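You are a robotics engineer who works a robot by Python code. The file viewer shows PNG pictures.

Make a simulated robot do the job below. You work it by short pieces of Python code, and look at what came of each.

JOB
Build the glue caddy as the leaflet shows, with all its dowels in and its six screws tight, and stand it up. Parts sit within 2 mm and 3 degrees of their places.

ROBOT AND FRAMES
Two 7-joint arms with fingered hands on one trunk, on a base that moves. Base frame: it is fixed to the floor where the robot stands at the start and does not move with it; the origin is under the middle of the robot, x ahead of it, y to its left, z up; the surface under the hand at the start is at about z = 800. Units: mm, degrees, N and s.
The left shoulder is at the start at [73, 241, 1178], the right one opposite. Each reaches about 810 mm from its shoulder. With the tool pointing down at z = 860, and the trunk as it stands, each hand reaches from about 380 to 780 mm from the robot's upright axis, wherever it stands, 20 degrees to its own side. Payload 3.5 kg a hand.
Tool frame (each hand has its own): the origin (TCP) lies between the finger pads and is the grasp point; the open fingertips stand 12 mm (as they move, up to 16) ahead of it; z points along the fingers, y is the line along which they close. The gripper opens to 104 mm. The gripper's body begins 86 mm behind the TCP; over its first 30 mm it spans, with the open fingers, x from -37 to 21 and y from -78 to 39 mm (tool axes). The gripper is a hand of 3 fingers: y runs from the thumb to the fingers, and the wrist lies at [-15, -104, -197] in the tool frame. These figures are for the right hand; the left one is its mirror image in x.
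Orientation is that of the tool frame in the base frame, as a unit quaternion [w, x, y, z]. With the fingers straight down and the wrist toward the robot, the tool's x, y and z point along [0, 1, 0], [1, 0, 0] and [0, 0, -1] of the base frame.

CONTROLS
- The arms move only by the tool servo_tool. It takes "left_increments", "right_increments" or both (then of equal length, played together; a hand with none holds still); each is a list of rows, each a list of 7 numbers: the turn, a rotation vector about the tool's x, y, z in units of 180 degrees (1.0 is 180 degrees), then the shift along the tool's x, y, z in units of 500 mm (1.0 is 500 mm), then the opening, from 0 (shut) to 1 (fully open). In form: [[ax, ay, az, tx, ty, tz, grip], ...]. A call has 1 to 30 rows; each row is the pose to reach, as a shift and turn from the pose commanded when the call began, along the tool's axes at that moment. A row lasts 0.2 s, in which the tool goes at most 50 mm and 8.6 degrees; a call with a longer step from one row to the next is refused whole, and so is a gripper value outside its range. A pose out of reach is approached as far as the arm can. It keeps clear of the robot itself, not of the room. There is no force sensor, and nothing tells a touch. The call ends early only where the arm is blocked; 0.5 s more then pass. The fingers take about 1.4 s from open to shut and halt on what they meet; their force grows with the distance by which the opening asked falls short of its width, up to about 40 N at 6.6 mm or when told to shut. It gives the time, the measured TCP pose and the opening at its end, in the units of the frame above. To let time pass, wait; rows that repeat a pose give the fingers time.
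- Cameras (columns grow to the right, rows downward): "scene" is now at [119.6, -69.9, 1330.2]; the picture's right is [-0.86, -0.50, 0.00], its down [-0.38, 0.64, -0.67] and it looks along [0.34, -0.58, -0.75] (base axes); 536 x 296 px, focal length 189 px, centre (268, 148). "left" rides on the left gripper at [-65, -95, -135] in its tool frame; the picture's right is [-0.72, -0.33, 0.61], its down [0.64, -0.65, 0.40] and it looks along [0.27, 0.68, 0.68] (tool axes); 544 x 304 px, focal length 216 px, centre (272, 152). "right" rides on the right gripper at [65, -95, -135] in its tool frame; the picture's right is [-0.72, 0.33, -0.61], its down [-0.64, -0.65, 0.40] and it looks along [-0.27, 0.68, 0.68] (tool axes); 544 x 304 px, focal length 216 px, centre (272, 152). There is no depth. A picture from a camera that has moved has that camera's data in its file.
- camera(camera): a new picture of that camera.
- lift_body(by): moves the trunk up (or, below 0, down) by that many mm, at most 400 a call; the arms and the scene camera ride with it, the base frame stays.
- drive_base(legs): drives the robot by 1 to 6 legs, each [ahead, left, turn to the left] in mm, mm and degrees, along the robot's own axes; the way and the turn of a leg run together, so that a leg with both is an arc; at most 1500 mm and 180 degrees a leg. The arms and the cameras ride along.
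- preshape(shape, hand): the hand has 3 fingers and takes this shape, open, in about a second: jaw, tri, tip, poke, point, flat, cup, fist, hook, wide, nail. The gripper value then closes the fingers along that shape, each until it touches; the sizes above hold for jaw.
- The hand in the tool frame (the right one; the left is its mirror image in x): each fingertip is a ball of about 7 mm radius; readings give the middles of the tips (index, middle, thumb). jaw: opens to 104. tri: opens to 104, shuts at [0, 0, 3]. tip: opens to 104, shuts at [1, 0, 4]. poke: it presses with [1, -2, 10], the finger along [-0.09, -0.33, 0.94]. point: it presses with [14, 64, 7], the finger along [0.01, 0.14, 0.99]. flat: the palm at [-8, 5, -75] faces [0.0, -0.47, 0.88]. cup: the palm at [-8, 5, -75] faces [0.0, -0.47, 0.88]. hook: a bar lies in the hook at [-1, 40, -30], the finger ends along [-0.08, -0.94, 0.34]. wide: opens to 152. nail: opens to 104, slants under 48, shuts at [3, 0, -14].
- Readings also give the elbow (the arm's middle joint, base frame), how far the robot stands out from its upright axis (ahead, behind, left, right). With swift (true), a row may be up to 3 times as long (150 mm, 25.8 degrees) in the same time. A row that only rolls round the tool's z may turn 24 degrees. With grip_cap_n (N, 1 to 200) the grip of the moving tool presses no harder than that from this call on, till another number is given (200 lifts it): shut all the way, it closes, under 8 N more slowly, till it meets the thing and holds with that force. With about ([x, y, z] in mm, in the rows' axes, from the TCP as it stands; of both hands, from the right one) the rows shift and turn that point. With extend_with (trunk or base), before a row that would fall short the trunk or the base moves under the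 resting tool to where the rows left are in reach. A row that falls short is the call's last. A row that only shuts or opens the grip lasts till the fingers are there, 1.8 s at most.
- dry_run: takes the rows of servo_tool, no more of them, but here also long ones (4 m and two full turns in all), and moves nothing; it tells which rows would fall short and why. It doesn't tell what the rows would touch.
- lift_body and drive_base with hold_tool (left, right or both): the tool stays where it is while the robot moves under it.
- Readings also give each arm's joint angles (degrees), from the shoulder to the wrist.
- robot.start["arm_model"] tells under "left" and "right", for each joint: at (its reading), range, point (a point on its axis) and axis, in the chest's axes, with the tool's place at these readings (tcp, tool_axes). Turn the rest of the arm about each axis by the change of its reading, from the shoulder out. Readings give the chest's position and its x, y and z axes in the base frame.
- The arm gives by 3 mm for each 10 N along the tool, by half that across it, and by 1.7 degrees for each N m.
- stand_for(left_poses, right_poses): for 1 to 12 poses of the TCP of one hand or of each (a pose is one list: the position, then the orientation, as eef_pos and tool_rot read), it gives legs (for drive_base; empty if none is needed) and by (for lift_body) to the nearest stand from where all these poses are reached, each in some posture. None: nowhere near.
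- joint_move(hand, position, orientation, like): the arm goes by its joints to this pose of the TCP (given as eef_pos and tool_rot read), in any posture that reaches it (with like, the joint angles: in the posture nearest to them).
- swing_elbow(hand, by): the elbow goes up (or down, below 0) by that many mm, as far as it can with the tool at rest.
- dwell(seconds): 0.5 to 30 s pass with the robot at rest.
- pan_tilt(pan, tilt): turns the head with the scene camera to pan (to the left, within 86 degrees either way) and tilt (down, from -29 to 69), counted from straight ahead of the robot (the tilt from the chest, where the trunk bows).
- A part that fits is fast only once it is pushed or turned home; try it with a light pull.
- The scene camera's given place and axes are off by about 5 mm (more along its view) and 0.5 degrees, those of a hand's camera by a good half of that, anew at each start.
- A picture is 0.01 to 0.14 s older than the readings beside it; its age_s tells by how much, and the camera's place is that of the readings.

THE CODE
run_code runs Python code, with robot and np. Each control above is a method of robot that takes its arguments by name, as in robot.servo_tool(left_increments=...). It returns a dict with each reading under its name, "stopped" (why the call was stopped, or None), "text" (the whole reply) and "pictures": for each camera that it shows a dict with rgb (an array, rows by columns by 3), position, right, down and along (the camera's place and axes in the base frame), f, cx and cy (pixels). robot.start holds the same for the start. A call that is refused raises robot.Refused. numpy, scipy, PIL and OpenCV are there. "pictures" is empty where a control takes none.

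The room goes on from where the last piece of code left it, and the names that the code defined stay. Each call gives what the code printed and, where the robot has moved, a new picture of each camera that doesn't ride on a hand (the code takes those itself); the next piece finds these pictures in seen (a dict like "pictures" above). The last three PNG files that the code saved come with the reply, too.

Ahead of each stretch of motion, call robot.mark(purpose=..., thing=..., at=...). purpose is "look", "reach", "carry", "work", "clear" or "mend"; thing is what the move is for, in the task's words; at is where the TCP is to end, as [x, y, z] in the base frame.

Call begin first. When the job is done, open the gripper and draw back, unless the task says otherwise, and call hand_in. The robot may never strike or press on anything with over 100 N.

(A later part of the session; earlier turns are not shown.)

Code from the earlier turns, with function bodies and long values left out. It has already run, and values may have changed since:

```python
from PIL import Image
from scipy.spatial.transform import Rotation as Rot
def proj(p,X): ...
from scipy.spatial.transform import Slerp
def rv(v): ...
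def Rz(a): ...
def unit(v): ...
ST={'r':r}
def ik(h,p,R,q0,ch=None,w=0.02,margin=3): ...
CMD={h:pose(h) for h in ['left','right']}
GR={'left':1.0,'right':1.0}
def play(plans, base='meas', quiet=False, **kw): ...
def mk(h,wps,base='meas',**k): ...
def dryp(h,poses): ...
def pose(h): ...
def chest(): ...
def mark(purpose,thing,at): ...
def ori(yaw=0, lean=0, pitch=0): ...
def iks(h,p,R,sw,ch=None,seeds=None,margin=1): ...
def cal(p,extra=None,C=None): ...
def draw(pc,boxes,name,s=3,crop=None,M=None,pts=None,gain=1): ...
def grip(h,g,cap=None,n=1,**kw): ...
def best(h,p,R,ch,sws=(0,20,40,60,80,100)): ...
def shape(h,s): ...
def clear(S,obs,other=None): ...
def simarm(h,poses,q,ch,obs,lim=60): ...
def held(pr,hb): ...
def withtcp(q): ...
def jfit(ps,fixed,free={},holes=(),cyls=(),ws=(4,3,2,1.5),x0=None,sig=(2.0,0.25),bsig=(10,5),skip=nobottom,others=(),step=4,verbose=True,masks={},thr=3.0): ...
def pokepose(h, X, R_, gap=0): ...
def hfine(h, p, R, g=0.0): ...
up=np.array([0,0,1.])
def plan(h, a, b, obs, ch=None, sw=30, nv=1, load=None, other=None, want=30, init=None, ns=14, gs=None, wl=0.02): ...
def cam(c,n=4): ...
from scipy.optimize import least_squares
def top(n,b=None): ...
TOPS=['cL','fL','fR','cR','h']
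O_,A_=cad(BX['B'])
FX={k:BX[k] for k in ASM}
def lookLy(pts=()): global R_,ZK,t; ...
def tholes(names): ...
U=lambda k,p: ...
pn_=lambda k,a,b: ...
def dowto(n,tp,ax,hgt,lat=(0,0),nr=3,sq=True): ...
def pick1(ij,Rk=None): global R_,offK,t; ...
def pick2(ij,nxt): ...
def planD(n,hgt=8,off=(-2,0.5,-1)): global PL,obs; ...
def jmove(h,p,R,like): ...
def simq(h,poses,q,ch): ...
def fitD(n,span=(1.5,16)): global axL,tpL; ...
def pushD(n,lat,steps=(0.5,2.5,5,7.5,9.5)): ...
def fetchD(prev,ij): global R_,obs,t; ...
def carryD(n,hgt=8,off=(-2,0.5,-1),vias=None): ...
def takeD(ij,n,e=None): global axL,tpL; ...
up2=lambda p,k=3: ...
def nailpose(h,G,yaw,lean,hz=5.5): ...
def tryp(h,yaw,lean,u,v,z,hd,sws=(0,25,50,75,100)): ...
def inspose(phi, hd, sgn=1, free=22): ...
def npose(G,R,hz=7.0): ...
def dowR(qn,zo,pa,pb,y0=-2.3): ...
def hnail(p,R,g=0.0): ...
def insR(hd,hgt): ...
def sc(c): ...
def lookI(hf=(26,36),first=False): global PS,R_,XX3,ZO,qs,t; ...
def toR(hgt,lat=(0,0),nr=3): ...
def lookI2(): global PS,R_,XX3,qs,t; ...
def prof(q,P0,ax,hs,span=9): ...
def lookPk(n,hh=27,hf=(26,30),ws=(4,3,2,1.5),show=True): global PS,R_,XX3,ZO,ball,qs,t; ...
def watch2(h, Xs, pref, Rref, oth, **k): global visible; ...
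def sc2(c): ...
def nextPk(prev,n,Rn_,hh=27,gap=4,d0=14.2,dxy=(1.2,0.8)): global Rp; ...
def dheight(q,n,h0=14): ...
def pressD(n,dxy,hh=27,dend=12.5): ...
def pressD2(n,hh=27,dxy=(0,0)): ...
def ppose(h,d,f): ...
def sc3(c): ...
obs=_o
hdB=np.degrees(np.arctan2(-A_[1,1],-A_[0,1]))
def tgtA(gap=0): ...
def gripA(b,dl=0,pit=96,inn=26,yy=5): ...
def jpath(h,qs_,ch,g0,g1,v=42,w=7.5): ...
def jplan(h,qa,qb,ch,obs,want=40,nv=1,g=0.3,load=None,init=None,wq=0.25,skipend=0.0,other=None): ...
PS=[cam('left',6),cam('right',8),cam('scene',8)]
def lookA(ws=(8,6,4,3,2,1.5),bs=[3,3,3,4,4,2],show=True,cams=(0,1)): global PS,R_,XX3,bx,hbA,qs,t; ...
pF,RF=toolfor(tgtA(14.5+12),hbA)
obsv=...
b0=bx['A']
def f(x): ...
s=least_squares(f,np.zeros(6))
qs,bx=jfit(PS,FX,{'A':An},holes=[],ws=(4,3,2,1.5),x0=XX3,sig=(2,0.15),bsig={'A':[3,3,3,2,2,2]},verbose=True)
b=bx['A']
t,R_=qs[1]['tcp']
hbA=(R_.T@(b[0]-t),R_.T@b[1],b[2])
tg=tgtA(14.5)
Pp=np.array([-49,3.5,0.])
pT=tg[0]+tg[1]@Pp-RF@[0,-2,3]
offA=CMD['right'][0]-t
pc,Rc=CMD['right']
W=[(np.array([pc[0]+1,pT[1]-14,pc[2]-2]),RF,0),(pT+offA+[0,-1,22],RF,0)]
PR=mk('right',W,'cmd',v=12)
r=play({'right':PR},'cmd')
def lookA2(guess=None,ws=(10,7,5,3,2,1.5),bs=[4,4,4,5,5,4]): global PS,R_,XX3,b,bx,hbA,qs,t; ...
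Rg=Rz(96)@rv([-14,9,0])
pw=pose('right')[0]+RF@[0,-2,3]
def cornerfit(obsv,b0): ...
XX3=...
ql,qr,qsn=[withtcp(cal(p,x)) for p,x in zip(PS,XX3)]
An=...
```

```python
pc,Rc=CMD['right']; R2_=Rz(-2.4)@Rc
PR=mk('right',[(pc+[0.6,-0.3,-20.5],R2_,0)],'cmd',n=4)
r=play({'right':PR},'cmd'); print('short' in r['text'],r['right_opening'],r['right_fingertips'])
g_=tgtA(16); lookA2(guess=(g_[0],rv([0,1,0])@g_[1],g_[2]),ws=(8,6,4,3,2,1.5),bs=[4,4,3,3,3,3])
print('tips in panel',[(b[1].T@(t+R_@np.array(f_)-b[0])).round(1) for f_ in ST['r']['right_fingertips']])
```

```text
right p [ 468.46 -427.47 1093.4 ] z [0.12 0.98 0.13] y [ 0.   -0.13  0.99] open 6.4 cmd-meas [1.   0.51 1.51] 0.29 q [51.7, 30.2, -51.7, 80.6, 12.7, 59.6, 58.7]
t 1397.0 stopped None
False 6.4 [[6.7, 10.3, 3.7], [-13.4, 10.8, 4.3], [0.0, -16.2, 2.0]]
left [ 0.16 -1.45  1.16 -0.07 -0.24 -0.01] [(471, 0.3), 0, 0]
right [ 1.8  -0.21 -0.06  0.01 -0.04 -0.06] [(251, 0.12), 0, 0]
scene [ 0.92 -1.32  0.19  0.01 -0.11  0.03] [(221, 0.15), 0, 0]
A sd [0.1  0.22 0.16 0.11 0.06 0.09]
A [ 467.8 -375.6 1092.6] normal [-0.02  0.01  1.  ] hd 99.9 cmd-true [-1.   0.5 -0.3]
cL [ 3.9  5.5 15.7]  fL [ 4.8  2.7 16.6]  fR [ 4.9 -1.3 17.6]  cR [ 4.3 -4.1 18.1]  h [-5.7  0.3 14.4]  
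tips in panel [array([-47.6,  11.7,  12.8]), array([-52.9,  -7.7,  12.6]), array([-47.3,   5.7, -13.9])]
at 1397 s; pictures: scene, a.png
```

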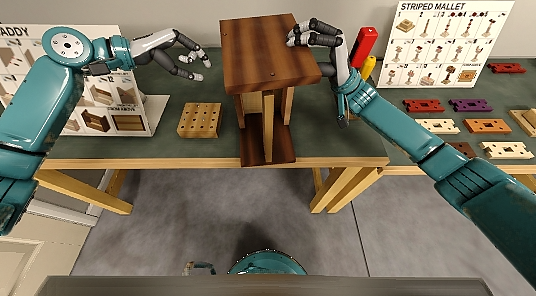

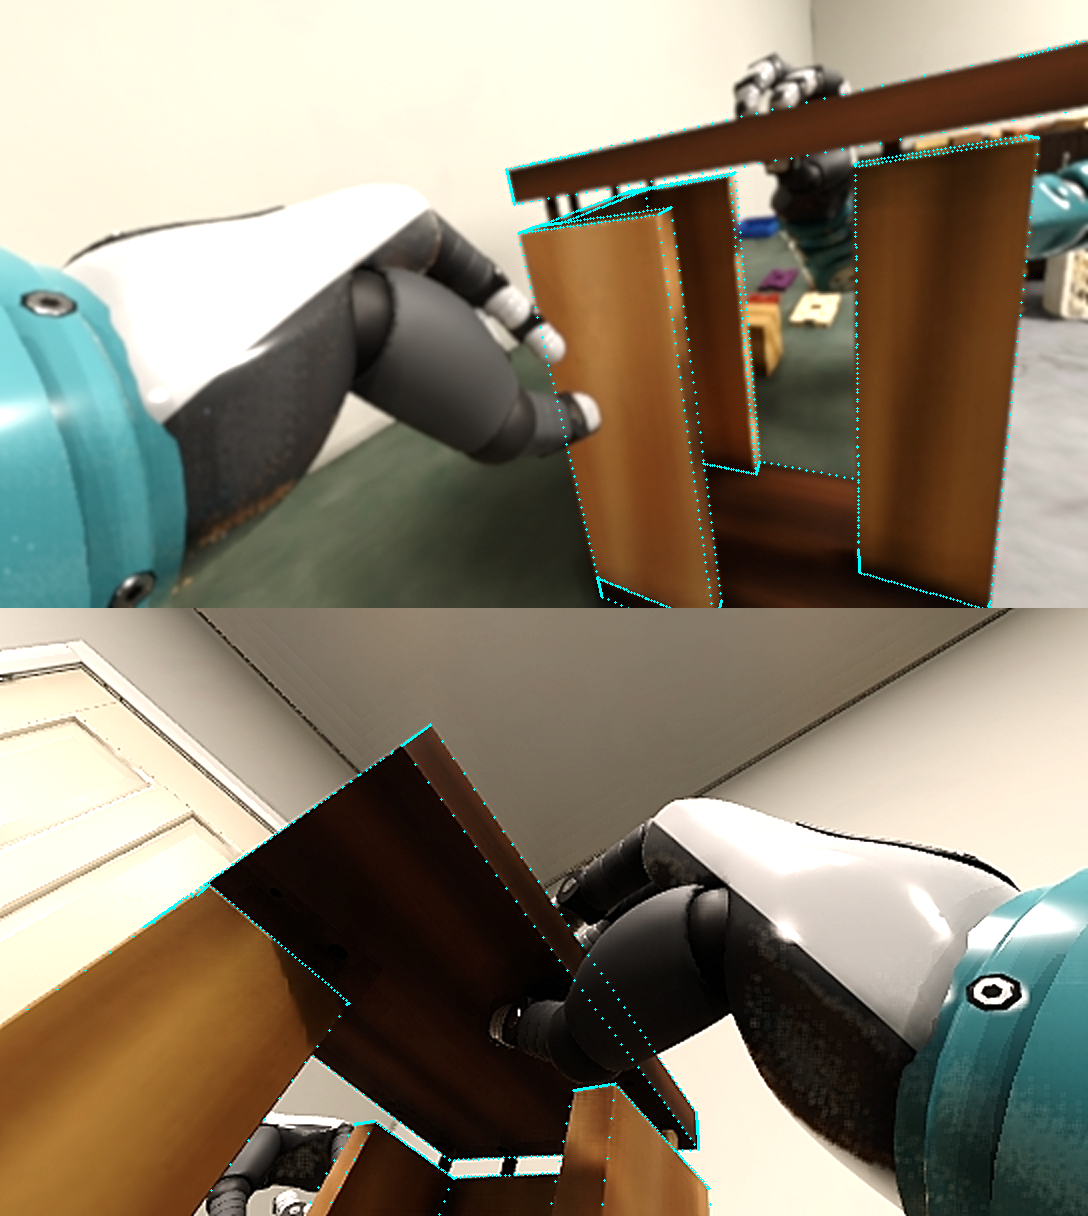

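```python
def moveA(dyaw=0,dl=0,dZ=0,dz=0,tilt=0,roll=0,n=3,about=None):
    pc,Rc=CMD['right']; dR=Rz(dyaw)@rv(-A_[:,1]*tilt+A_[:,0]*roll); c=pc+Rc@[0,-2,3] if about is None else about
    p1=c+dR@(pc-c)+A_@[dl,dZ,dz]
    r=play({'right':mk('right',[(p1,dR@Rc,0)],'cmd',n=n)},'cmd',quiet=True); print(r['right_opening'],r['right_fingertips'])
def lookA3(ws=(5,3,2,1.5),g=None):
    global PS,qs,bx,t,R_,hbA,XX3,b,ERR
    PS=[cam('left',8),cam('right',10),cam('scene',8)]
    qs,bx=jfit(PS,FX,{'A':g or b},holes=[],ws=ws,x0=XX3,sig=(2,0.15),bsig={'A':[4,4,3,3,3,3]},verbose=False); XX3=[q['x'] for q in qs]
    t,R_=qs[1]['tcp']; b=bx['A']; hbA=(R_.T@(b[0]-t),R_.T@b[1],b[2]); ERR={}
    print('A',b[0].round(1),'normal',b[1][:,2].round(3),'yaw err',(np.degrees(np.arctan2(b[1][1,0],b[1][0,0]))-90-hdB).round(2),'cmd-true',(CMD['right'][0]-t).round(1),'hand hd',np.degrees(np.arctan2(R_[1,2],R_[0,2])).round(1))
    for n in TOPS:
        l_,Z_=(A_.T@(top(n)-O_))[:2]; ERR[n]=A_.T@(b[0]+b[1]@[l_,Z_-105,-9]-top(n)); print(n,ERR[n].round(1),end='  ')
    print('pinch',(A_.T@(b[0]+b[1]@Pp-O_)-[Pp[0],Pp[1]+105,259]).round(1)); Image.fromarray(np.vstack([draw(qs[i],{**FX,'A':b},None,2,gain=1.5) for i in (0,1)])).save('a.png')
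print(rv(-A_[:,1]*2)@A_[:,0])
moveA(dyaw=-5,dl=1.5,dZ=3.0,tilt=2.0)
lookA3(ws=(8,6,4,3,2,1.5))
```

```text
[-0.11  0.99  0.03]
6.4 [[6.7, 10.3, 3.7], [-13.4, 10.8, 4.3], [-0.8, -14.7, 2.0]]
A [ 468.  -382.5 1091.7] normal [-0.    0.02  1.  ] yaw err -0.41 cmd-true [0.2 0.4 0.8] hand hd 78.0
cL [-9.2  0.7 12.9]  fL [-9.3  1.  13.8]  fR [-9.2  1.4 15.3]  cR [-9.2  1.7 16.2]  h [-8.1  1.2 14.5]  pinch [-8.3  1.5 15.7]
at 1398 s; pictures: scene, a.png
```

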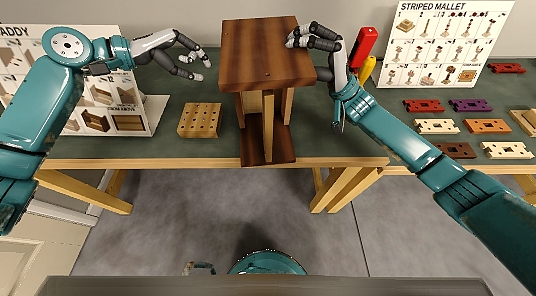

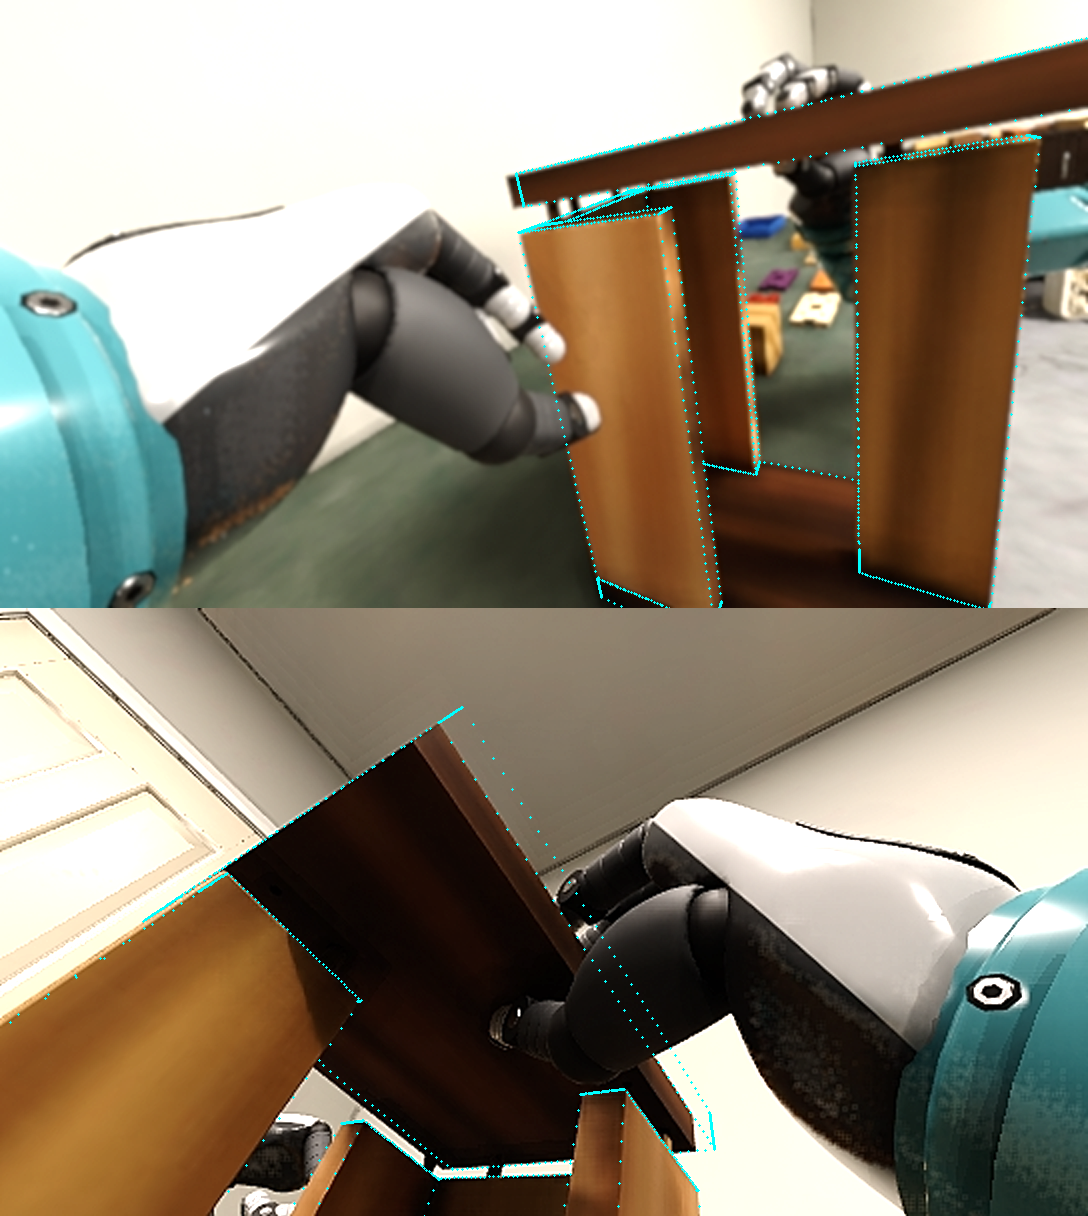

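```python
XX3=[np.array([0.1,-1.5,1.0,-0.07,-0.24,0.0]),np.array([1.8,0,0,0,0,0]),np.array([0.9,-1.4,-0.3,-0.03,-0.12,0.03])]
lookA3(ws=(4,3,2,1.5),g=tgtA(14.5))
```

```text
A [ 467.2 -373.9 1091.5] normal [-0.    0.02  1.  ] yaw err -0.43 cmd-true [0.2 0.4 0.9] hand hd 78.0
cL [-0.6  0.6 13.1]  fL [-0.6  0.9 13.9]  fR [-0.6  1.3 15. ]  cR [-0.5  1.6 15.7]  h [ 0.5  1.1 14.2]  pinch [ 0.3  1.5 15.2]
at 1398 s; pictures: a.png
```

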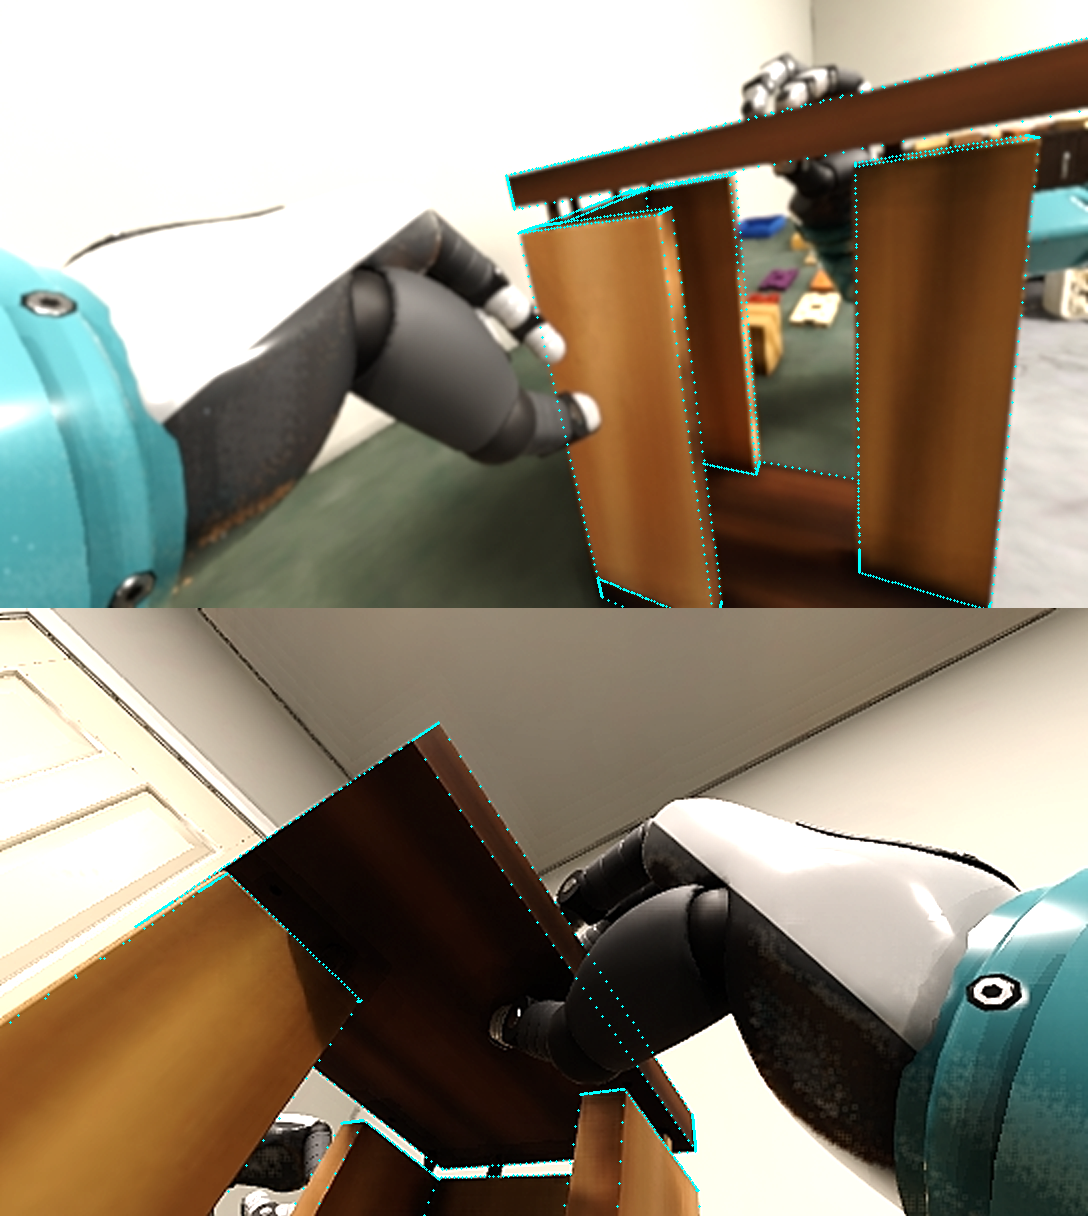

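```python
mark('carry','second end panel',CMD['right'][0]-up*4)
moveA(dyaw=0.6,dl=-0.6,dZ=-1.3,dz=-4.5,tilt=-1.5,n=3)
lookA3(ws=(3,2,1.5),g=tgtA(12.5))
```

```text
6.8 [[6.7, 10.3, 3.7], [-9.7, 10.7, 3.2], [0.5, -15.6, 2.3]]
A [ 467.7 -374.3 1089.6] normal [-0.01 -0.    1.  ] yaw err -0.16 cmd-true [ 0.3  0.4 -0.7] hand hd 78.8
cL [-0.5  0.4 13. ]  fL [-0.5  0.5 13.1]  fR [-0.5  0.7 13.1]  cR [-0.4  0.8 13.1]  h [-0.   0.6 11.9]  pinch [-0.2  0.8 12.4]
at 1399 s; pictures: scene, a.png
```

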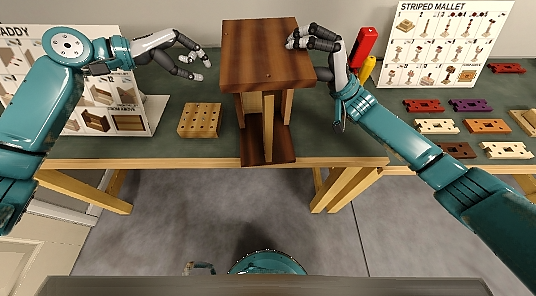

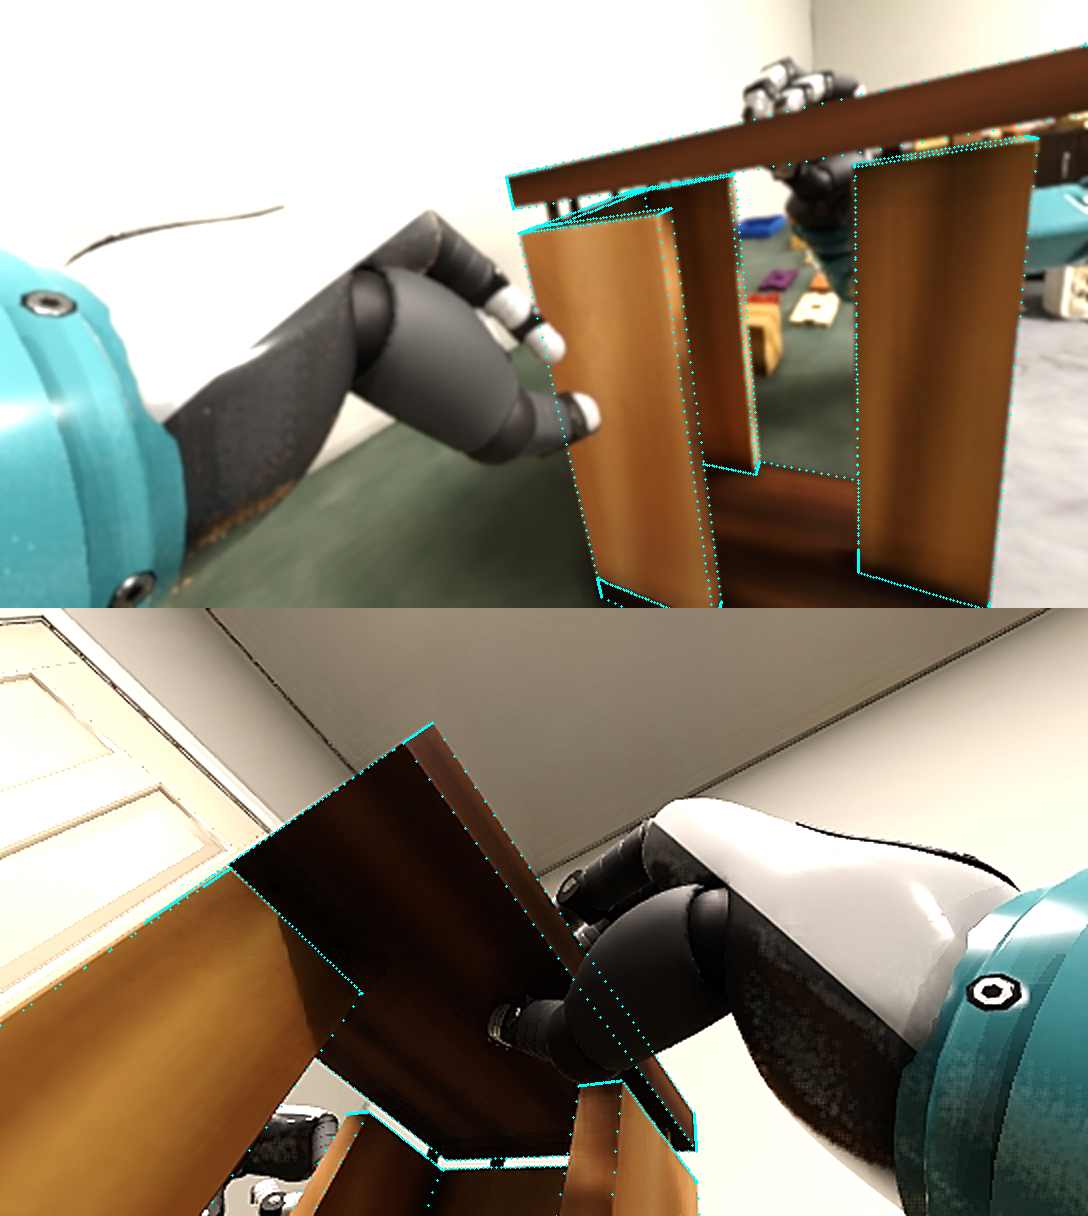

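```python
moveA(dz=-2.5,n=2)
lookA3(ws=(3,2,1.5),g=tgtA(12.0))
obs['A']=b
def onA(l,Z,gap=0): return O_+A_@[l,Z,268+gap]
RPr=ori(66,0,17.5); RPl=ori(-60,0,17.5); ch=chest()
for nm,(pl_,pr_) in {'even':((50,36),(-50,36)),'left':((72,14),(36,8)),'right':((-36,8),(-72,14)),'h':((18,195),(-18,195))}.items():
    a_=pokepose('left',onA(*pl_),RPl); b_=pokepose('right',onA(*pr_),RPr)
    bl=best('left',a_,RPl,ch,sws=(30,60,90)); br=best('right',b_,RPr,ch,sws=(30,60,90))
    print(nm,round(clear(hfine('left',a_,RPl),{},hfine('right',b_,RPr))['other']),[(x[0],x[1],x[2].astype(int).tolist()) for x in bl if x[2][5]<0][:2],[(x[0],x[1],x[2].astype(int).tolist()) for x in br if x[2][5]<0][:2])
print(ST['r']['left_joint angles'],ST['r']['right_joint angles'])
```

```text
6.8 [[6.7, 10.3, 3.7], [-9.7, 10.7, 3.2], [0.5, -15.6, 2.3]]
A [ 468.2 -374.1 1088.9] normal [-0.01 -0.01  1.  ] yaw err -0.15 cmd-true [-0.6  0.1 -2.2] hand hd 78.8
cL [-0.2 -0.1 13.1]  fL [-0.2  0.  12.7]  fR [-0.2  0.2 12. ]  cR [-0.2  0.3 11.4]  h [ 0.2  0.1 11.3]  pinch [-0.1  0.3 11.1]
even 43 [(53, 90, [110, 40, -89, 91, 108, -44, -12]), (50, 60, [86, 33, -53, 91, 85, -65, -9])] [(49, 60, [88, 26, -55, 81, 90, -65, -18]), (48, 90, [109, 32, -89, 81, 116, -46, -23])]
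left -10 [(50, 90, [110, 40, -90, 85, 114, -45, -21]), (49, 60, [87, 34, -53, 85, 89, -66, -15])] [(39, 90, [108, 16, -87, 68, 112, -45, -20]), (34, 60, [92, 11, -58, 68, 85, -62, -17])]
right -14 [(46, 90, [108, 23, -88, 74, 105, -44, -11]), (40, 60, [90, 17, -57, 74, 81, -62, -10])] [(49, 60, [90, 26, -56, 73, 94, -66, -25]), (42, 90, [109, 31, -89, 73, 122, -49, -32])]
h -15 [(16, 30, [62, 14, -26, 128, 60, -99, 13]), (16, 60, [80, 35, -49, 128, 71, -74, 25])] [(20, 60, [80, 35, -49, 124, 78, -71, 15]), (20, 90, [111, 46, -85, 124, 89, -44, 19])]
[48.7, 43.1, -26.0, 93.6, 105.6, -54.9, -15.4] [48.0, 30.3, -49.5, 84.0, 13.4, 56.4, 53.8]
at 1400 s; pictures: scene, a.png
```

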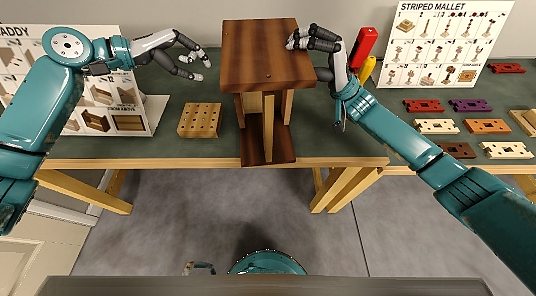

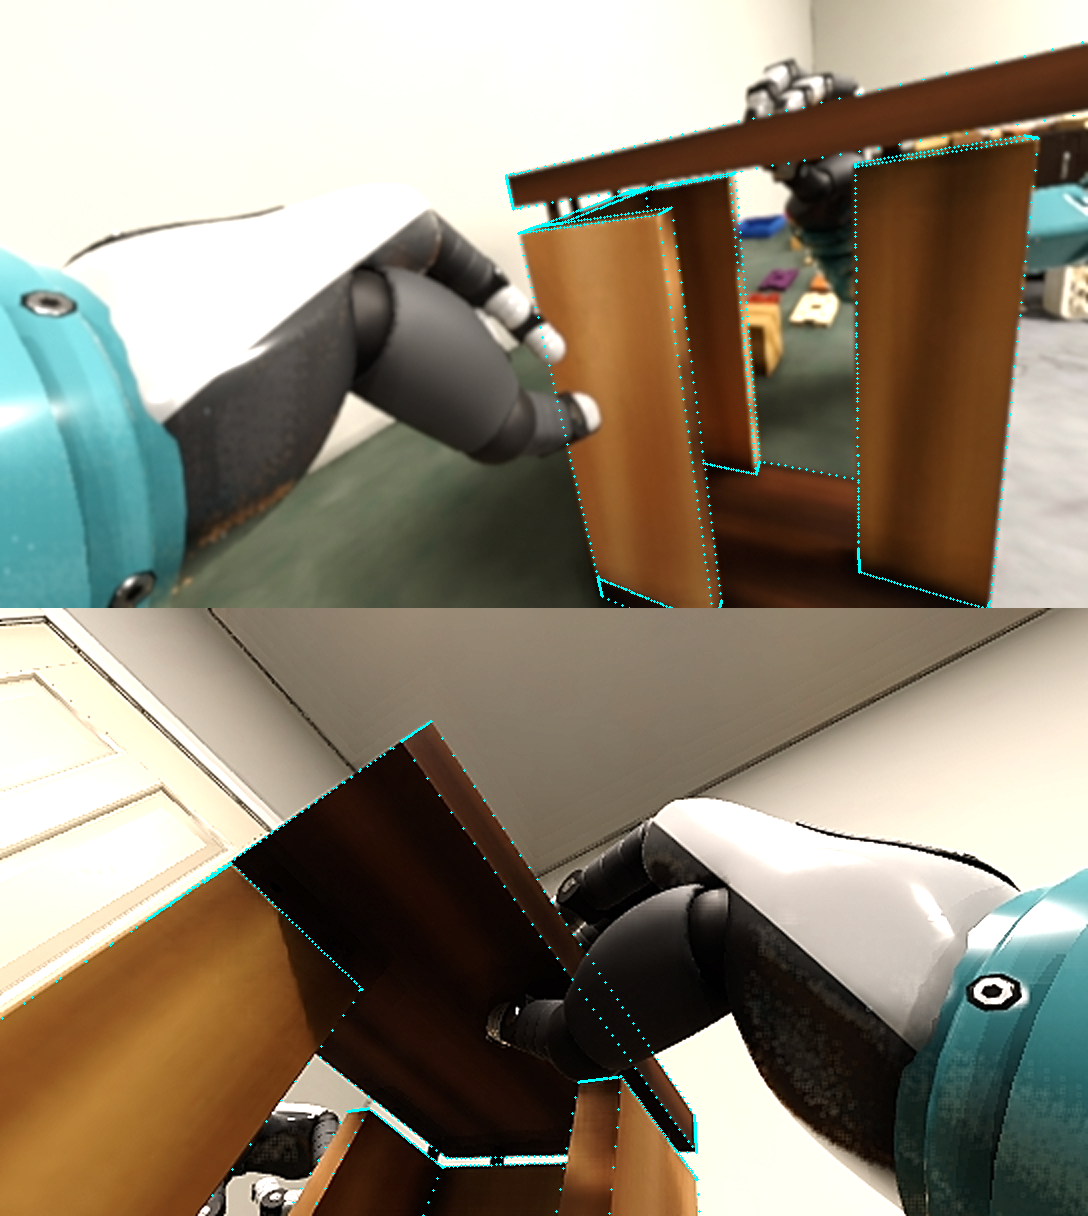

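```python
pc,Rc=CMD['right']; mark('clear','second end panel',pc-Rc[:,2]*55)
r=play({'right':[(pc+up*2.0,Rc,0.0)]},'cmd',quiet=True)
r=grip('right',0.33); pc,Rc=CMD['right']
hz=unit(Rc[:,2]*[1,1,0]); p1=pc-hz*48
qa=np.array(ST['r']['right_joint angles']); P1=mk('right',[(p1,Rc,0.33)],'cmd',n=2); qa=simarm('right',P1,qa,ch,obs)
pRw=pokepose('right',onA(-58,36,12),RPr,28); pLw=pokepose('left',onA(58,36,12),RPl,28)
qb=iks('right',pRw,RPr,62,ch,seeds=[[88,26,-55,81,90,-65,-18]])[0]
Q=jplan('right',qa,qb,ch,obs,want=35,nv=2,g=0.3,init=[qa+(qb-qa)*0.3+[0,12,0,0,0,0,0],qa+(qb-qa)*0.65+[6,10,0,0,0,0,0]])
Pj=jpath('right',Q,ch,0.33,0.2); print(len(Pj),np.round([x[0] for x in Pj[::2]]).tolist()); simarm('right',Pj,qa,ch,obs); print(simq('right',Pj,qa,ch))
print([round(min(clear(hfine('right',*x),obs).values())) for x in P1+Pj])
```

```text
right p [ 466.03 -426.49 1088.4 ] z [0.2  0.97 0.14] y [-0.01 -0.14  0.99] open 35.1 cmd-meas [1.39 0.27 1.48] 0.13 q [47.9, 30.5, -49.5, 84.3, 13.4, 55.9, 53.7]
t 1401.4 stopped None
tips [[6.0, 24.2, 3.3], [-11.1, 23.6, 4.5], [0.8, -25.7, 2.5]]
 n 2 err 0.0 jm 56 [ 46.  37. -48.  87.  15.  59.  56.] sw 59 elbow [ 191. -788.  975.] {'R3': (31, 0), 'A': (13, 0)}
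viol 0.0 [[ 60.  48. -49.  83.  39.  22.  34.]
 [ 84.  40. -54.  81.  67. -23.   8.]]
17 [[489.0, -491.0, 1093.0], [549.0, -532.0, 1101.0], [605.0, -578.0, 1113.0], [658.0, -608.0, 1139.0], [682.0, -573.0, 1189.0], [666.0, -530.0, 1183.0], [633.0, -488.0, 1168.0], [591.0, -452.0, 1152.0], [545.0, -425.0, 1136.0]]
 n 17 err 0.1 jm 47 [111.  32. -85.  78. 117. -52. -23.] sw 87 elbow [ 291. -757. 1225.] {'yellow': (54, 3), 'R3': (42, 0), 'dcR': (54, 16), 'A': (34, 16)}
(array([110.86,  31.59, -84.55,  78.03, 116.61, -51.82, -22.96]), 47, np.float64(0.1), 41)
[5, 10, 27, 50, 59, 54, 55, 62, 79, 115, 142, 139, 131, 107, 82, 59, 41, 30, 24]
at 1401 s; pictures: scene
```

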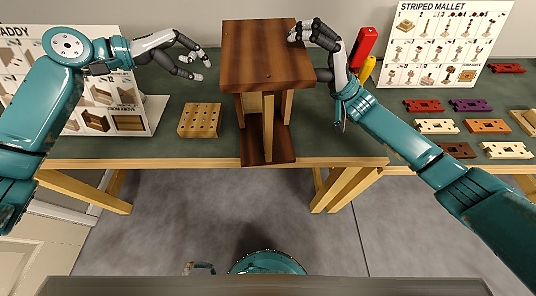

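```python
for Qv in ([[56,50,-48,98,50,24,22],[74,46,-50,100,52,-24,20]],[[55,52,-48,104,45,24,28],[76,50,-52,106,47,-24,26]],[[58,52,-52,104,40,24,30],[80,50,-58,106,42,-24,28]]):
    Q=[qa]+[np.array(q,float) for q in Qv]+[qb]
    Pj=jpath('right',Q,ch,0.33,0.2); print(len(Pj),np.round([x[0] for x in Pj[::2]]).tolist()); simarm('right',Pj,qa,ch,obs); print(simq('right',Pj,qa,ch))
    print([round(min(clear(hfine('right',*x),obs).values())) for x in Pj])
    q=qa; tr=[]
    for x in Pj: q,_=ik('right',x[0],x[1],q,ch,margin=1); tr.append(q[4:].round().astype(int).tolist())
    print(tr)
```

```text
17 [[478.0, -496.0, 1109.0], [521.0, -535.0, 1142.0], [563.0, -549.0, 1158.0], [593.0, -535.0, 1157.0], [609.0, -526.0, 1157.0], [613.0, -516.0, 1157.0], [601.0, -495.0, 1142.0], [576.0, -463.0, 1133.0], [545.0, -425.0, 1136.0]]
 n 17 err 0.0 jm 44 [104.  30. -74.  78. 108. -58. -20.] sw 77 elbow [ 297. -753. 1200.] {'R3': (49, 0), 'dcR': (54, 16), 'A': (34, 16)}
(array([104.28,  30.5 , -73.6 ,  78.03, 107.75, -57.55, -20.1 ]), 44, np.float64(0.0), 13)
[28, 52, 76, 93, 100, 98, 94, 92, 92, 92, 88, 77, 59, 41, 31, 23, 24]
[[18, 55, 52], [20, 48, 48], [22, 41, 45], [23, 31, 43], [23, 21, 43], [22, 13, 45], [23, 4, 47], [26, -3, 48], [32, -10, 47], [41, -17, 42], [52, -24, 34], [65, -30, 24], [77, -35, 14], [87, -41, 4], [95, -47, -5], [102, -53, -13], [108, -58, -20]]
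17 [[473.0, -495.0, 1115.0], [507.0, -523.0, 1157.0], [540.0, -519.0, 1165.0], [570.0, -514.0, 1169.0], [588.0, -522.0, 1175.0], [598.0, -527.0, 1168.0], [592.0, -505.0, 1150.0], [571.0, -468.0, 1138.0], [545.0, -425.0, 1136.0]]
 n 17 err 0.0 jm 38 [103.  30. -72.  78. 107. -58. -20.] sw 76 elbow [ 298. -752. 1196.] {'R3': (52, 0), 'dcR': (54, 16), 'A': (34, 16)}
(array([103.39,  30.26, -72.1 ,  78.03, 106.59, -58.38, -19.79]), 38, np.float64(0.0), 12)
[28, 51, 71, 79, 77, 78, 82, 88, 96, 102, 99, 85, 66, 47, 35, 26, 24]
[[18, 53, 52], [21, 44, 48], [22, 34, 46], [22, 24, 46], [22, 15, 48], [22, 6, 49], [23, -2, 50], [28, -9, 49], [34, -17, 46], [42, -24, 40], [53, -31, 33], [64, -36, 24], [76, -41, 14], [85, -46, 4], [93, -50, -5], [101, -54, -13], [107, -58, -20]]
18 [[472.0, -490.0, 1115.0], [501.0, -507.0, 1151.0], [533.0, -501.0, 1155.0], [563.0, -497.0, 1156.0], [587.0, -508.0, 1163.0], [603.0, -526.0, 1170.0], [602.0, -517.0, 1158.0], [583.0, -485.0, 1143.0], [558.0, -446.0, 1136.0]]
 n 18 err 0.0 jm 38 [105.  31. -75.  78. 109. -57. -20.] sw 79 elbow [ 296. -753. 1203.] {'R3': (49, 0), 'dcR': (54, 17), 'A': (34, 17)}
(array([105.08,  30.69, -74.95,  78.03, 108.81, -56.81, -20.38]), 38, np.float64(0.0), 13)
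[23, 40, 54, 59, 57, 57, 61, 68, 79, 93, 102, 97, 83, 64, 46, 35, 27, 24]
[[17, 52, 52], [18, 43, 49], [19, 34, 47], [18, 25, 47], [17, 16, 49], [17, 8, 51], [18, 1, 52], [21, -7, 52], [26, -14, 49], [33, -22, 46], [42, -29, 40], [54, -34, 32], [66, -38, 22], [78, -42, 12], [88, -46, 2], [96, -50, -6], [103, -53, -14], [109, -57, -20]]
at 1401 s; pictures: none, as the robot has not moved
```

```python
Q=[qa]+[np.array(q,float) for q in [[56,50,-48,98,50,24,22],[74,46,-50,100,52,-24,20]]]+[qb]
Pj=jpath('right',Q,ch,0.33,0.15); PR=P1+Pj
a=(CMD['left'][0],CMD['left'][1],0.2)
V=plan('left',a,(pLw,RPl,0.1),obs,sw=60,want=30,init=[(np.array([515,-235,1135.]),Slerp([0,1],Rot.from_matrix([a[1],RPl]))(0.6).as_matrix(),0.15)])
PL=[a]*5+mk('left',V,'cmd',n=len(PR)-5); simarm('left',PL,np.array(ST['r']['left_joint angles']),ch,obs)
print([round(min(clear(hfine('left',*x),obs).values())) for x in PL]); co=[round(clear(hfine('left',*x),{},hfine('right',*y))['other']) for x,y in zip(PL,PR)]; print(co); assert min(co)>25
print(dryp('right',PR))
mark('reach','second end panel',pRw)
r=play({'right':PR,'left':PL},'cmd',grip_cap_n=200); print('short' in r['text'])
```

```text
via [([516.0, -231.0, 1154.0], 3)] viol 0.1
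 n 19 err 0.0 jm 39 [ 87.  29. -45.  88.  84. -74.  -9.] sw 52 elbow [ 298.  -12. 1128.] {'dcL': (53, 18), 'A': (33, 18)}
[38, 38, 38, 38, 38, 38, 37, 36, 36, 36, 39, 47, 53, 53, 48, 39, 30, 25, 23]
[194, 218, 239, 263, 286, 300, 302, 295, 283, 275, 268, 263, 251, 229, 198, 161, 122, 82, 51]
every row is in reach
right fingertips at the last pose, as now bent (base frame): [[363.0, -576.0, 1140.0], [375.0, -588.0, 1140.0], [333.0, -613.0, 1126.0]]
None
right p [ 543.67 -426.19 1135.6 ] z [ 0.12  0.27 -0.95] y [0.39 0.87 0.3 ] open 15.7 cmd-meas [1.01 0.97 0.45] 0.17 q [111.8, 31.9, -86.0, 78.3, 117.6, -51.1, -23.3]
left p [ 532.41 -307.83 1135.6 ] z [ 0.15 -0.26 -0.95] y [ 0.48 -0.83  0.29] open 10.7 cmd-meas [-0.01 -0.39  0.45] 0.37 q [86.5, 28.5, -43.7, 87.0, 83.5, -75.2, -9.7]
t 1405.8 stopped None
False
at 1406 s; pictures: scene
```

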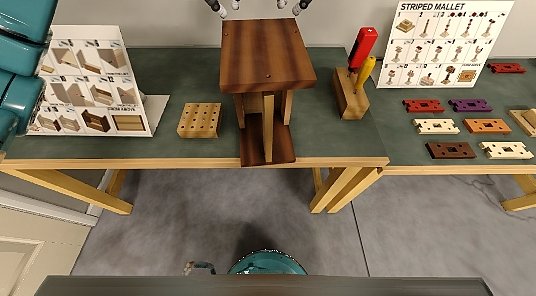

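```python
shape('right','poke'); GR['right']=0; shape('left','poke'); GR['left']=0
def lookA4(ws=(3,2,1.5),g=None,show=True):
    global PS,qs,bx,XX3,b,ERR,BALL
    PS=[cam('left',8),cam('right',8),cam('scene',10)]
    qs,bx=jfit(PS,FX,{'A':g or b},holes=[],ws=ws,x0=XX3,sig=(2,0.15),bsig={'A':[0.4,0.4,5,3,3,0.15]},verbose=False); XX3=[q['x'] for q in qs]; b=bx['A']; ERR={}
    for n in TOPS:
        l_,Z_=(A_.T@(top(n)-O_))[:2]; ERR[n]=A_.T@(b[0]+b[1]@[l_,Z_-105,-9]-top(n)); print(n,ERR[n][2].round(1),end='  ')
    print('xy',ERR['fL'][:2].round(1),ERR['h'][:2].round(1)); BALL={}
    for q,h in zip(qs,('left','right')):
        t_,Rq=q['tcp']; f_=np.array(ST['r'][h+'_fingertips'][0]); BALL[h]=t_+Rq@f_
        print(h,'ball',(A_.T@(BALL[h]-O_)-[0,0,268]).round(1),'cmd-true',(CMD[h][0]-t_).round(1),'cmd-meas',(CMD[h][0]-pose(h)[0]).round(1),f_,q['x'][:3].round(1))
    if show: Image.fromarray(np.vstack([draw(qs[i],{**FX,'A':b},None,2,gain=1.2) for i in (0,1)])).save('a.png'); draw(qs[2],{**FX,'A':b},'b.png',5,(200,0,340,180),gain=1.2)
lookA4(ws=(4,3,2,1.5))
```

```text
poke 0.3 [[1.9, 4.7, 3.3], [-9.1, -2.6, -44.1], [11.2, 1.4, -38.8]]
poke 0.2 [[-0.9, 5.5, 5.1], [9.4, -3.1, -41.1], [-12.1, 0.7, -37.5]]
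cL 11.5  fL 11.2  fR 10.6  cR 10.1  h 9.4  xy [ 0.2 -0.4] [ 0.5 -0.3]
left ball [52.9 30.3 46.8] cmd-true [-2.  -1.  -0.1] cmd-meas [ 0.1 -0.2  0.4] [-0.9  5.5  5.1] [-1.1 -0.3  0.9]
right ball [-57.1  33.8  45.7] cmd-true [-1.2  0.7  1.2] cmd-meas [0.8 0.9 0.5] [1.7 1.  3.4] [1.6 2.1 0.1]
at 1409 s; pictures: scene, a.png, b.png
```

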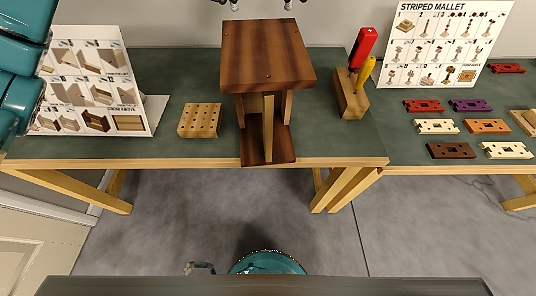

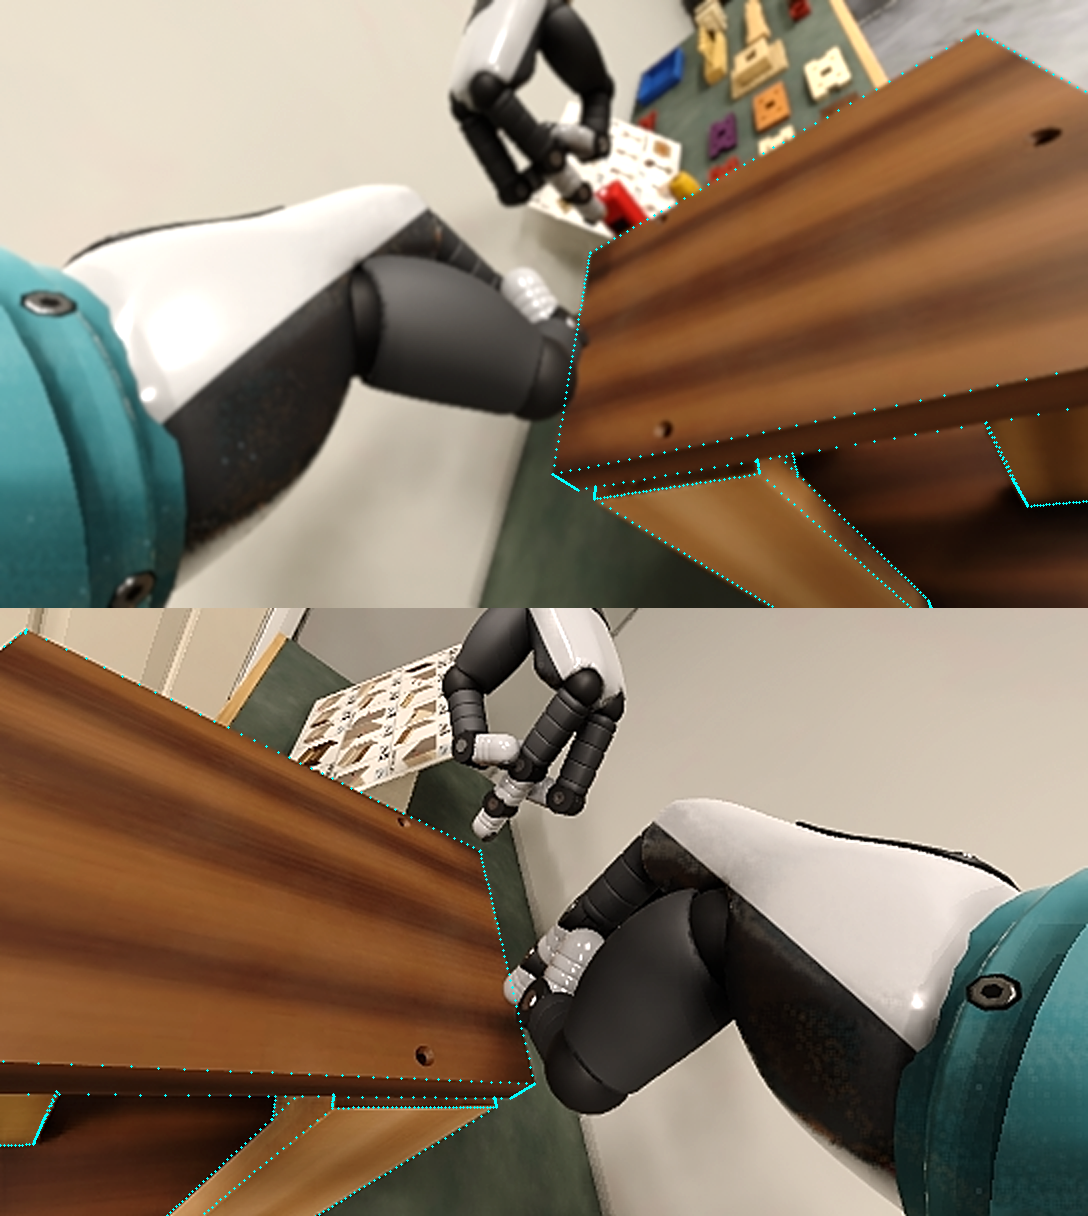

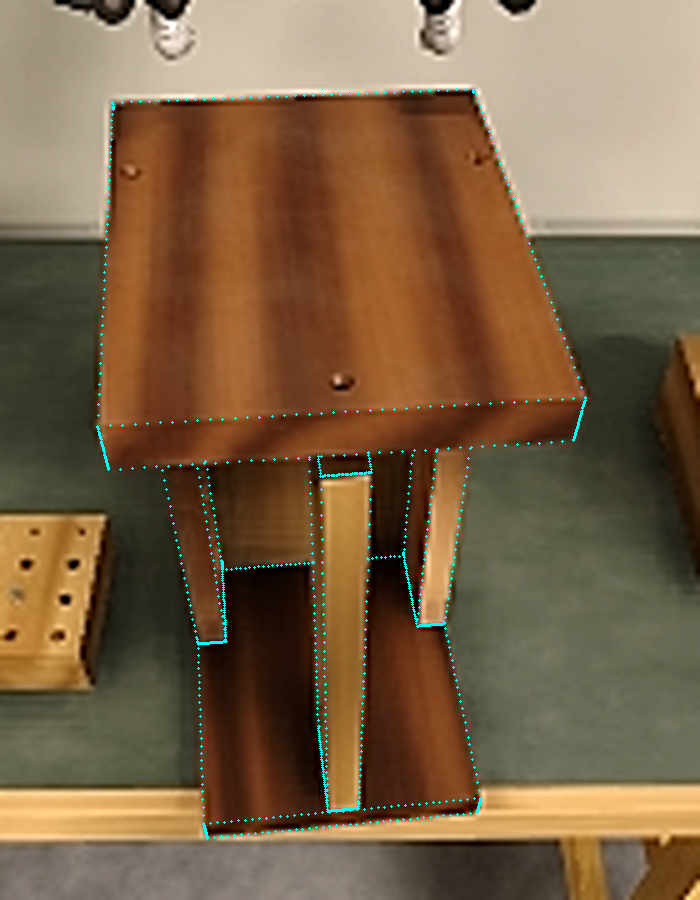

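```python
PB={'left':(CMD['left'][0]+A_@[0,3,-28.3],CMD['left'][1]),'right':(CMD['right'][0]+A_@[1,2,-28.2],CMD['right'][1])}
mark('work','press the second end panel down',PB['right'][0]-up*6)
def press2(seq,pre=None):
    L=(pre[0] if pre else [])+[ppose('left',*a) for a,b_ in seq]; R2=(pre[1] if pre else [])+[ppose('right',*b_) for a,b_ in seq]
    return play({'left':L,'right':R2},'cmd',quiet=True)
pre_=([(PB['left'][0]+up*h_,PB['left'][1],0) for h_ in (16,6,1.5)],[(PB['right'][0]+up*h_,PB['right'][1],0) for h_ in (16,6,1.5)])
r=press2([((0,4),(0,4)),((0.3,18),(0.3,18)),((1,32),(1,32)),((2,45),(2,45)),((3,55),(3,55))],pre=pre_)
lookA4(ws=(4,3,2,1.5),g=(b[0]-up*2,b[1],b[2]))
```

```text
cL 7.6  fL 7.7  fR 7.7  cR 7.7  h 7.5  xy [ 0.3 -0.5] [ 0.5 -0.4]
left ball [57.8 36.2 14.4] cmd-true [ -1.7  -2.6 -15.6] cmd-meas [  0.2  -2.3 -14.9] [-2.1  3.2  4.2] [-1.3  0.5  0.1]
right ball [-56.7  36.6  13. ] cmd-true [ -1.    0.8 -14.8] cmd-meas [  0.8  -0.3 -15.6] [2.  1.6 4.3] [1.2 1.4 0.8]
at 1411 s; pictures: scene, a.png, b.png
```

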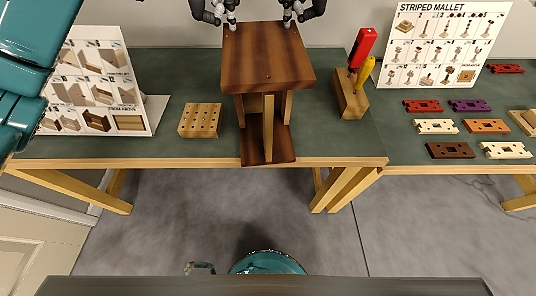

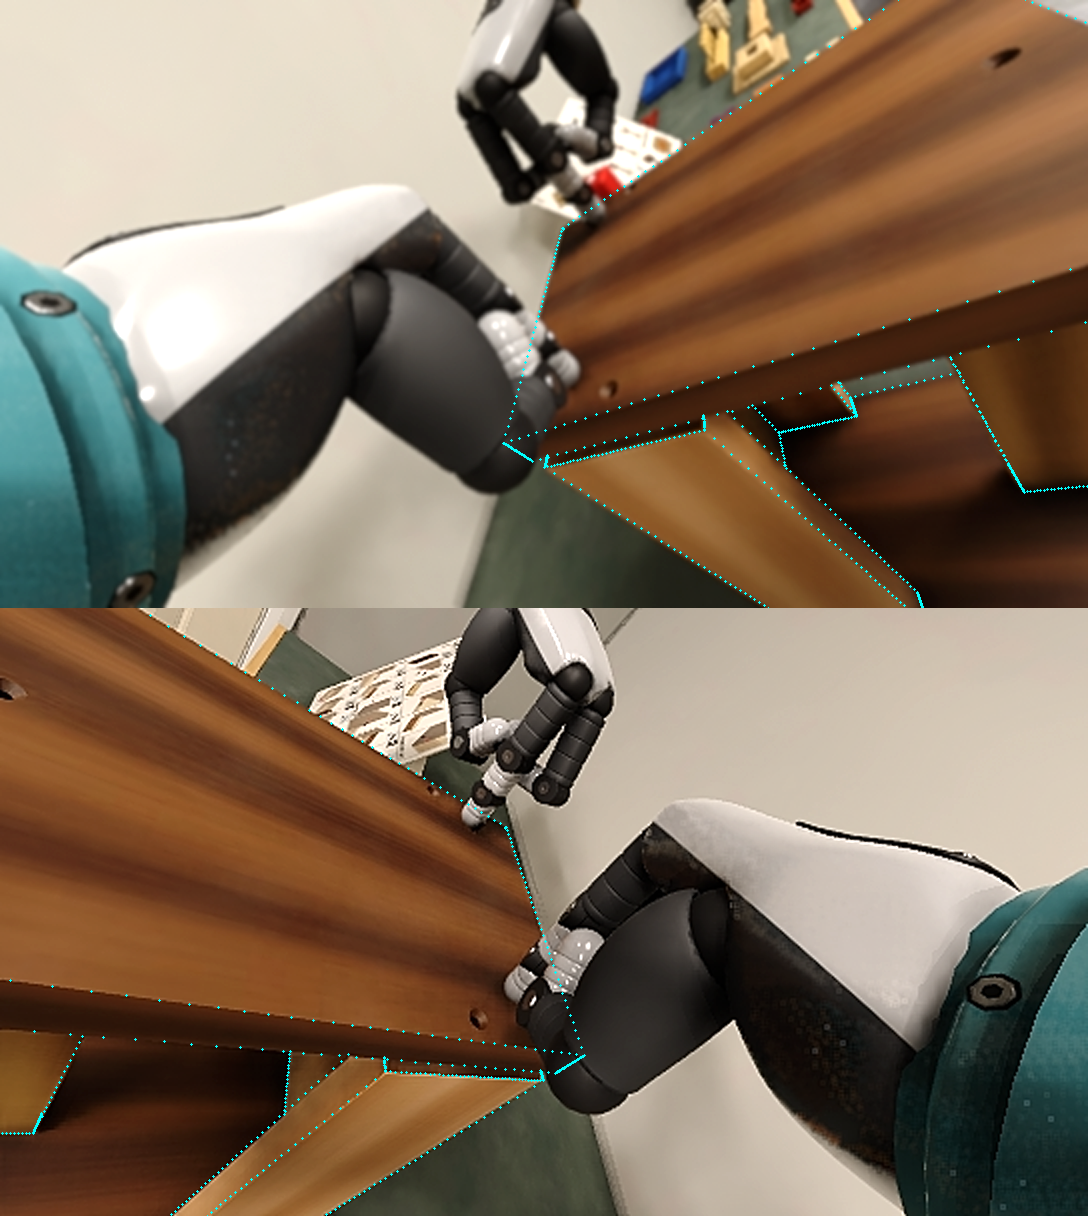

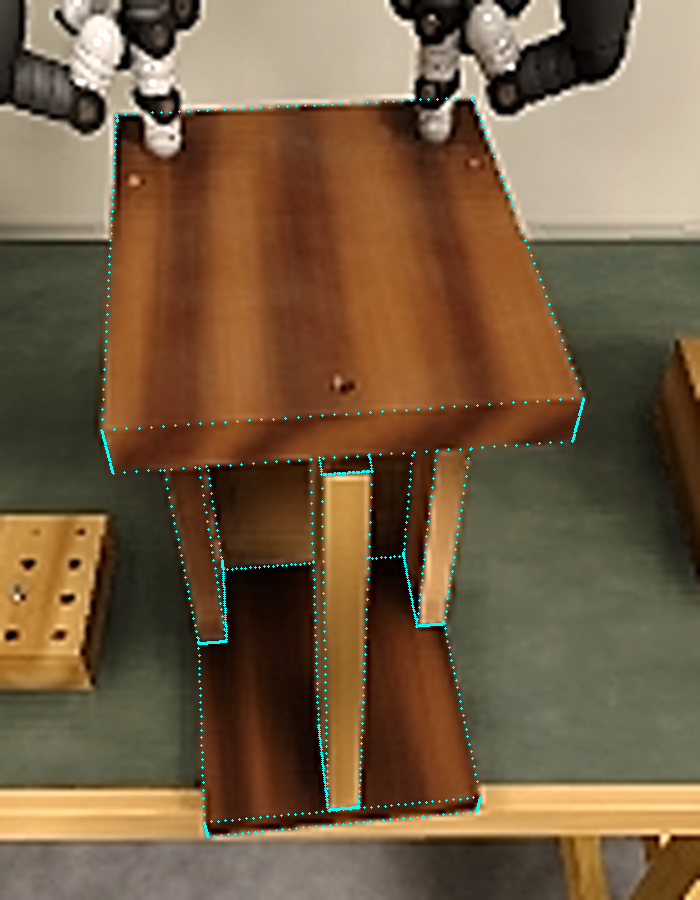

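```python
r=press2([((4,64),(4,64)),((5,73),(5,73)),((5.9,81),(5.9,81)),((5.9,81),(5.9,81))])
lookA4(g=(b[0]-up*2.3,b[1],b[2]))
```

```text
cL 5.8  fL 5.9  fR 5.9  cR 6.0  h 6.0  xy [ 0.3 -0.6] [ 0.4 -0.6]
left ball [59.2 37.1 11.4] cmd-true [ -1.8  -2.2 -23.3] cmd-meas [  0.8  -2.5 -21.7] [-2.3  1.8  4.1] [-1.6  1.6  0.1]
right ball [-57.4  36.7  11.4] cmd-true [ -0.3   1.8 -22.6] cmd-meas [  1.1   0.9 -22.7] [1.5 3.1 3.9] [2.2 0.6 0.2]
at 1412 s; pictures: scene, a.png, b.png
```

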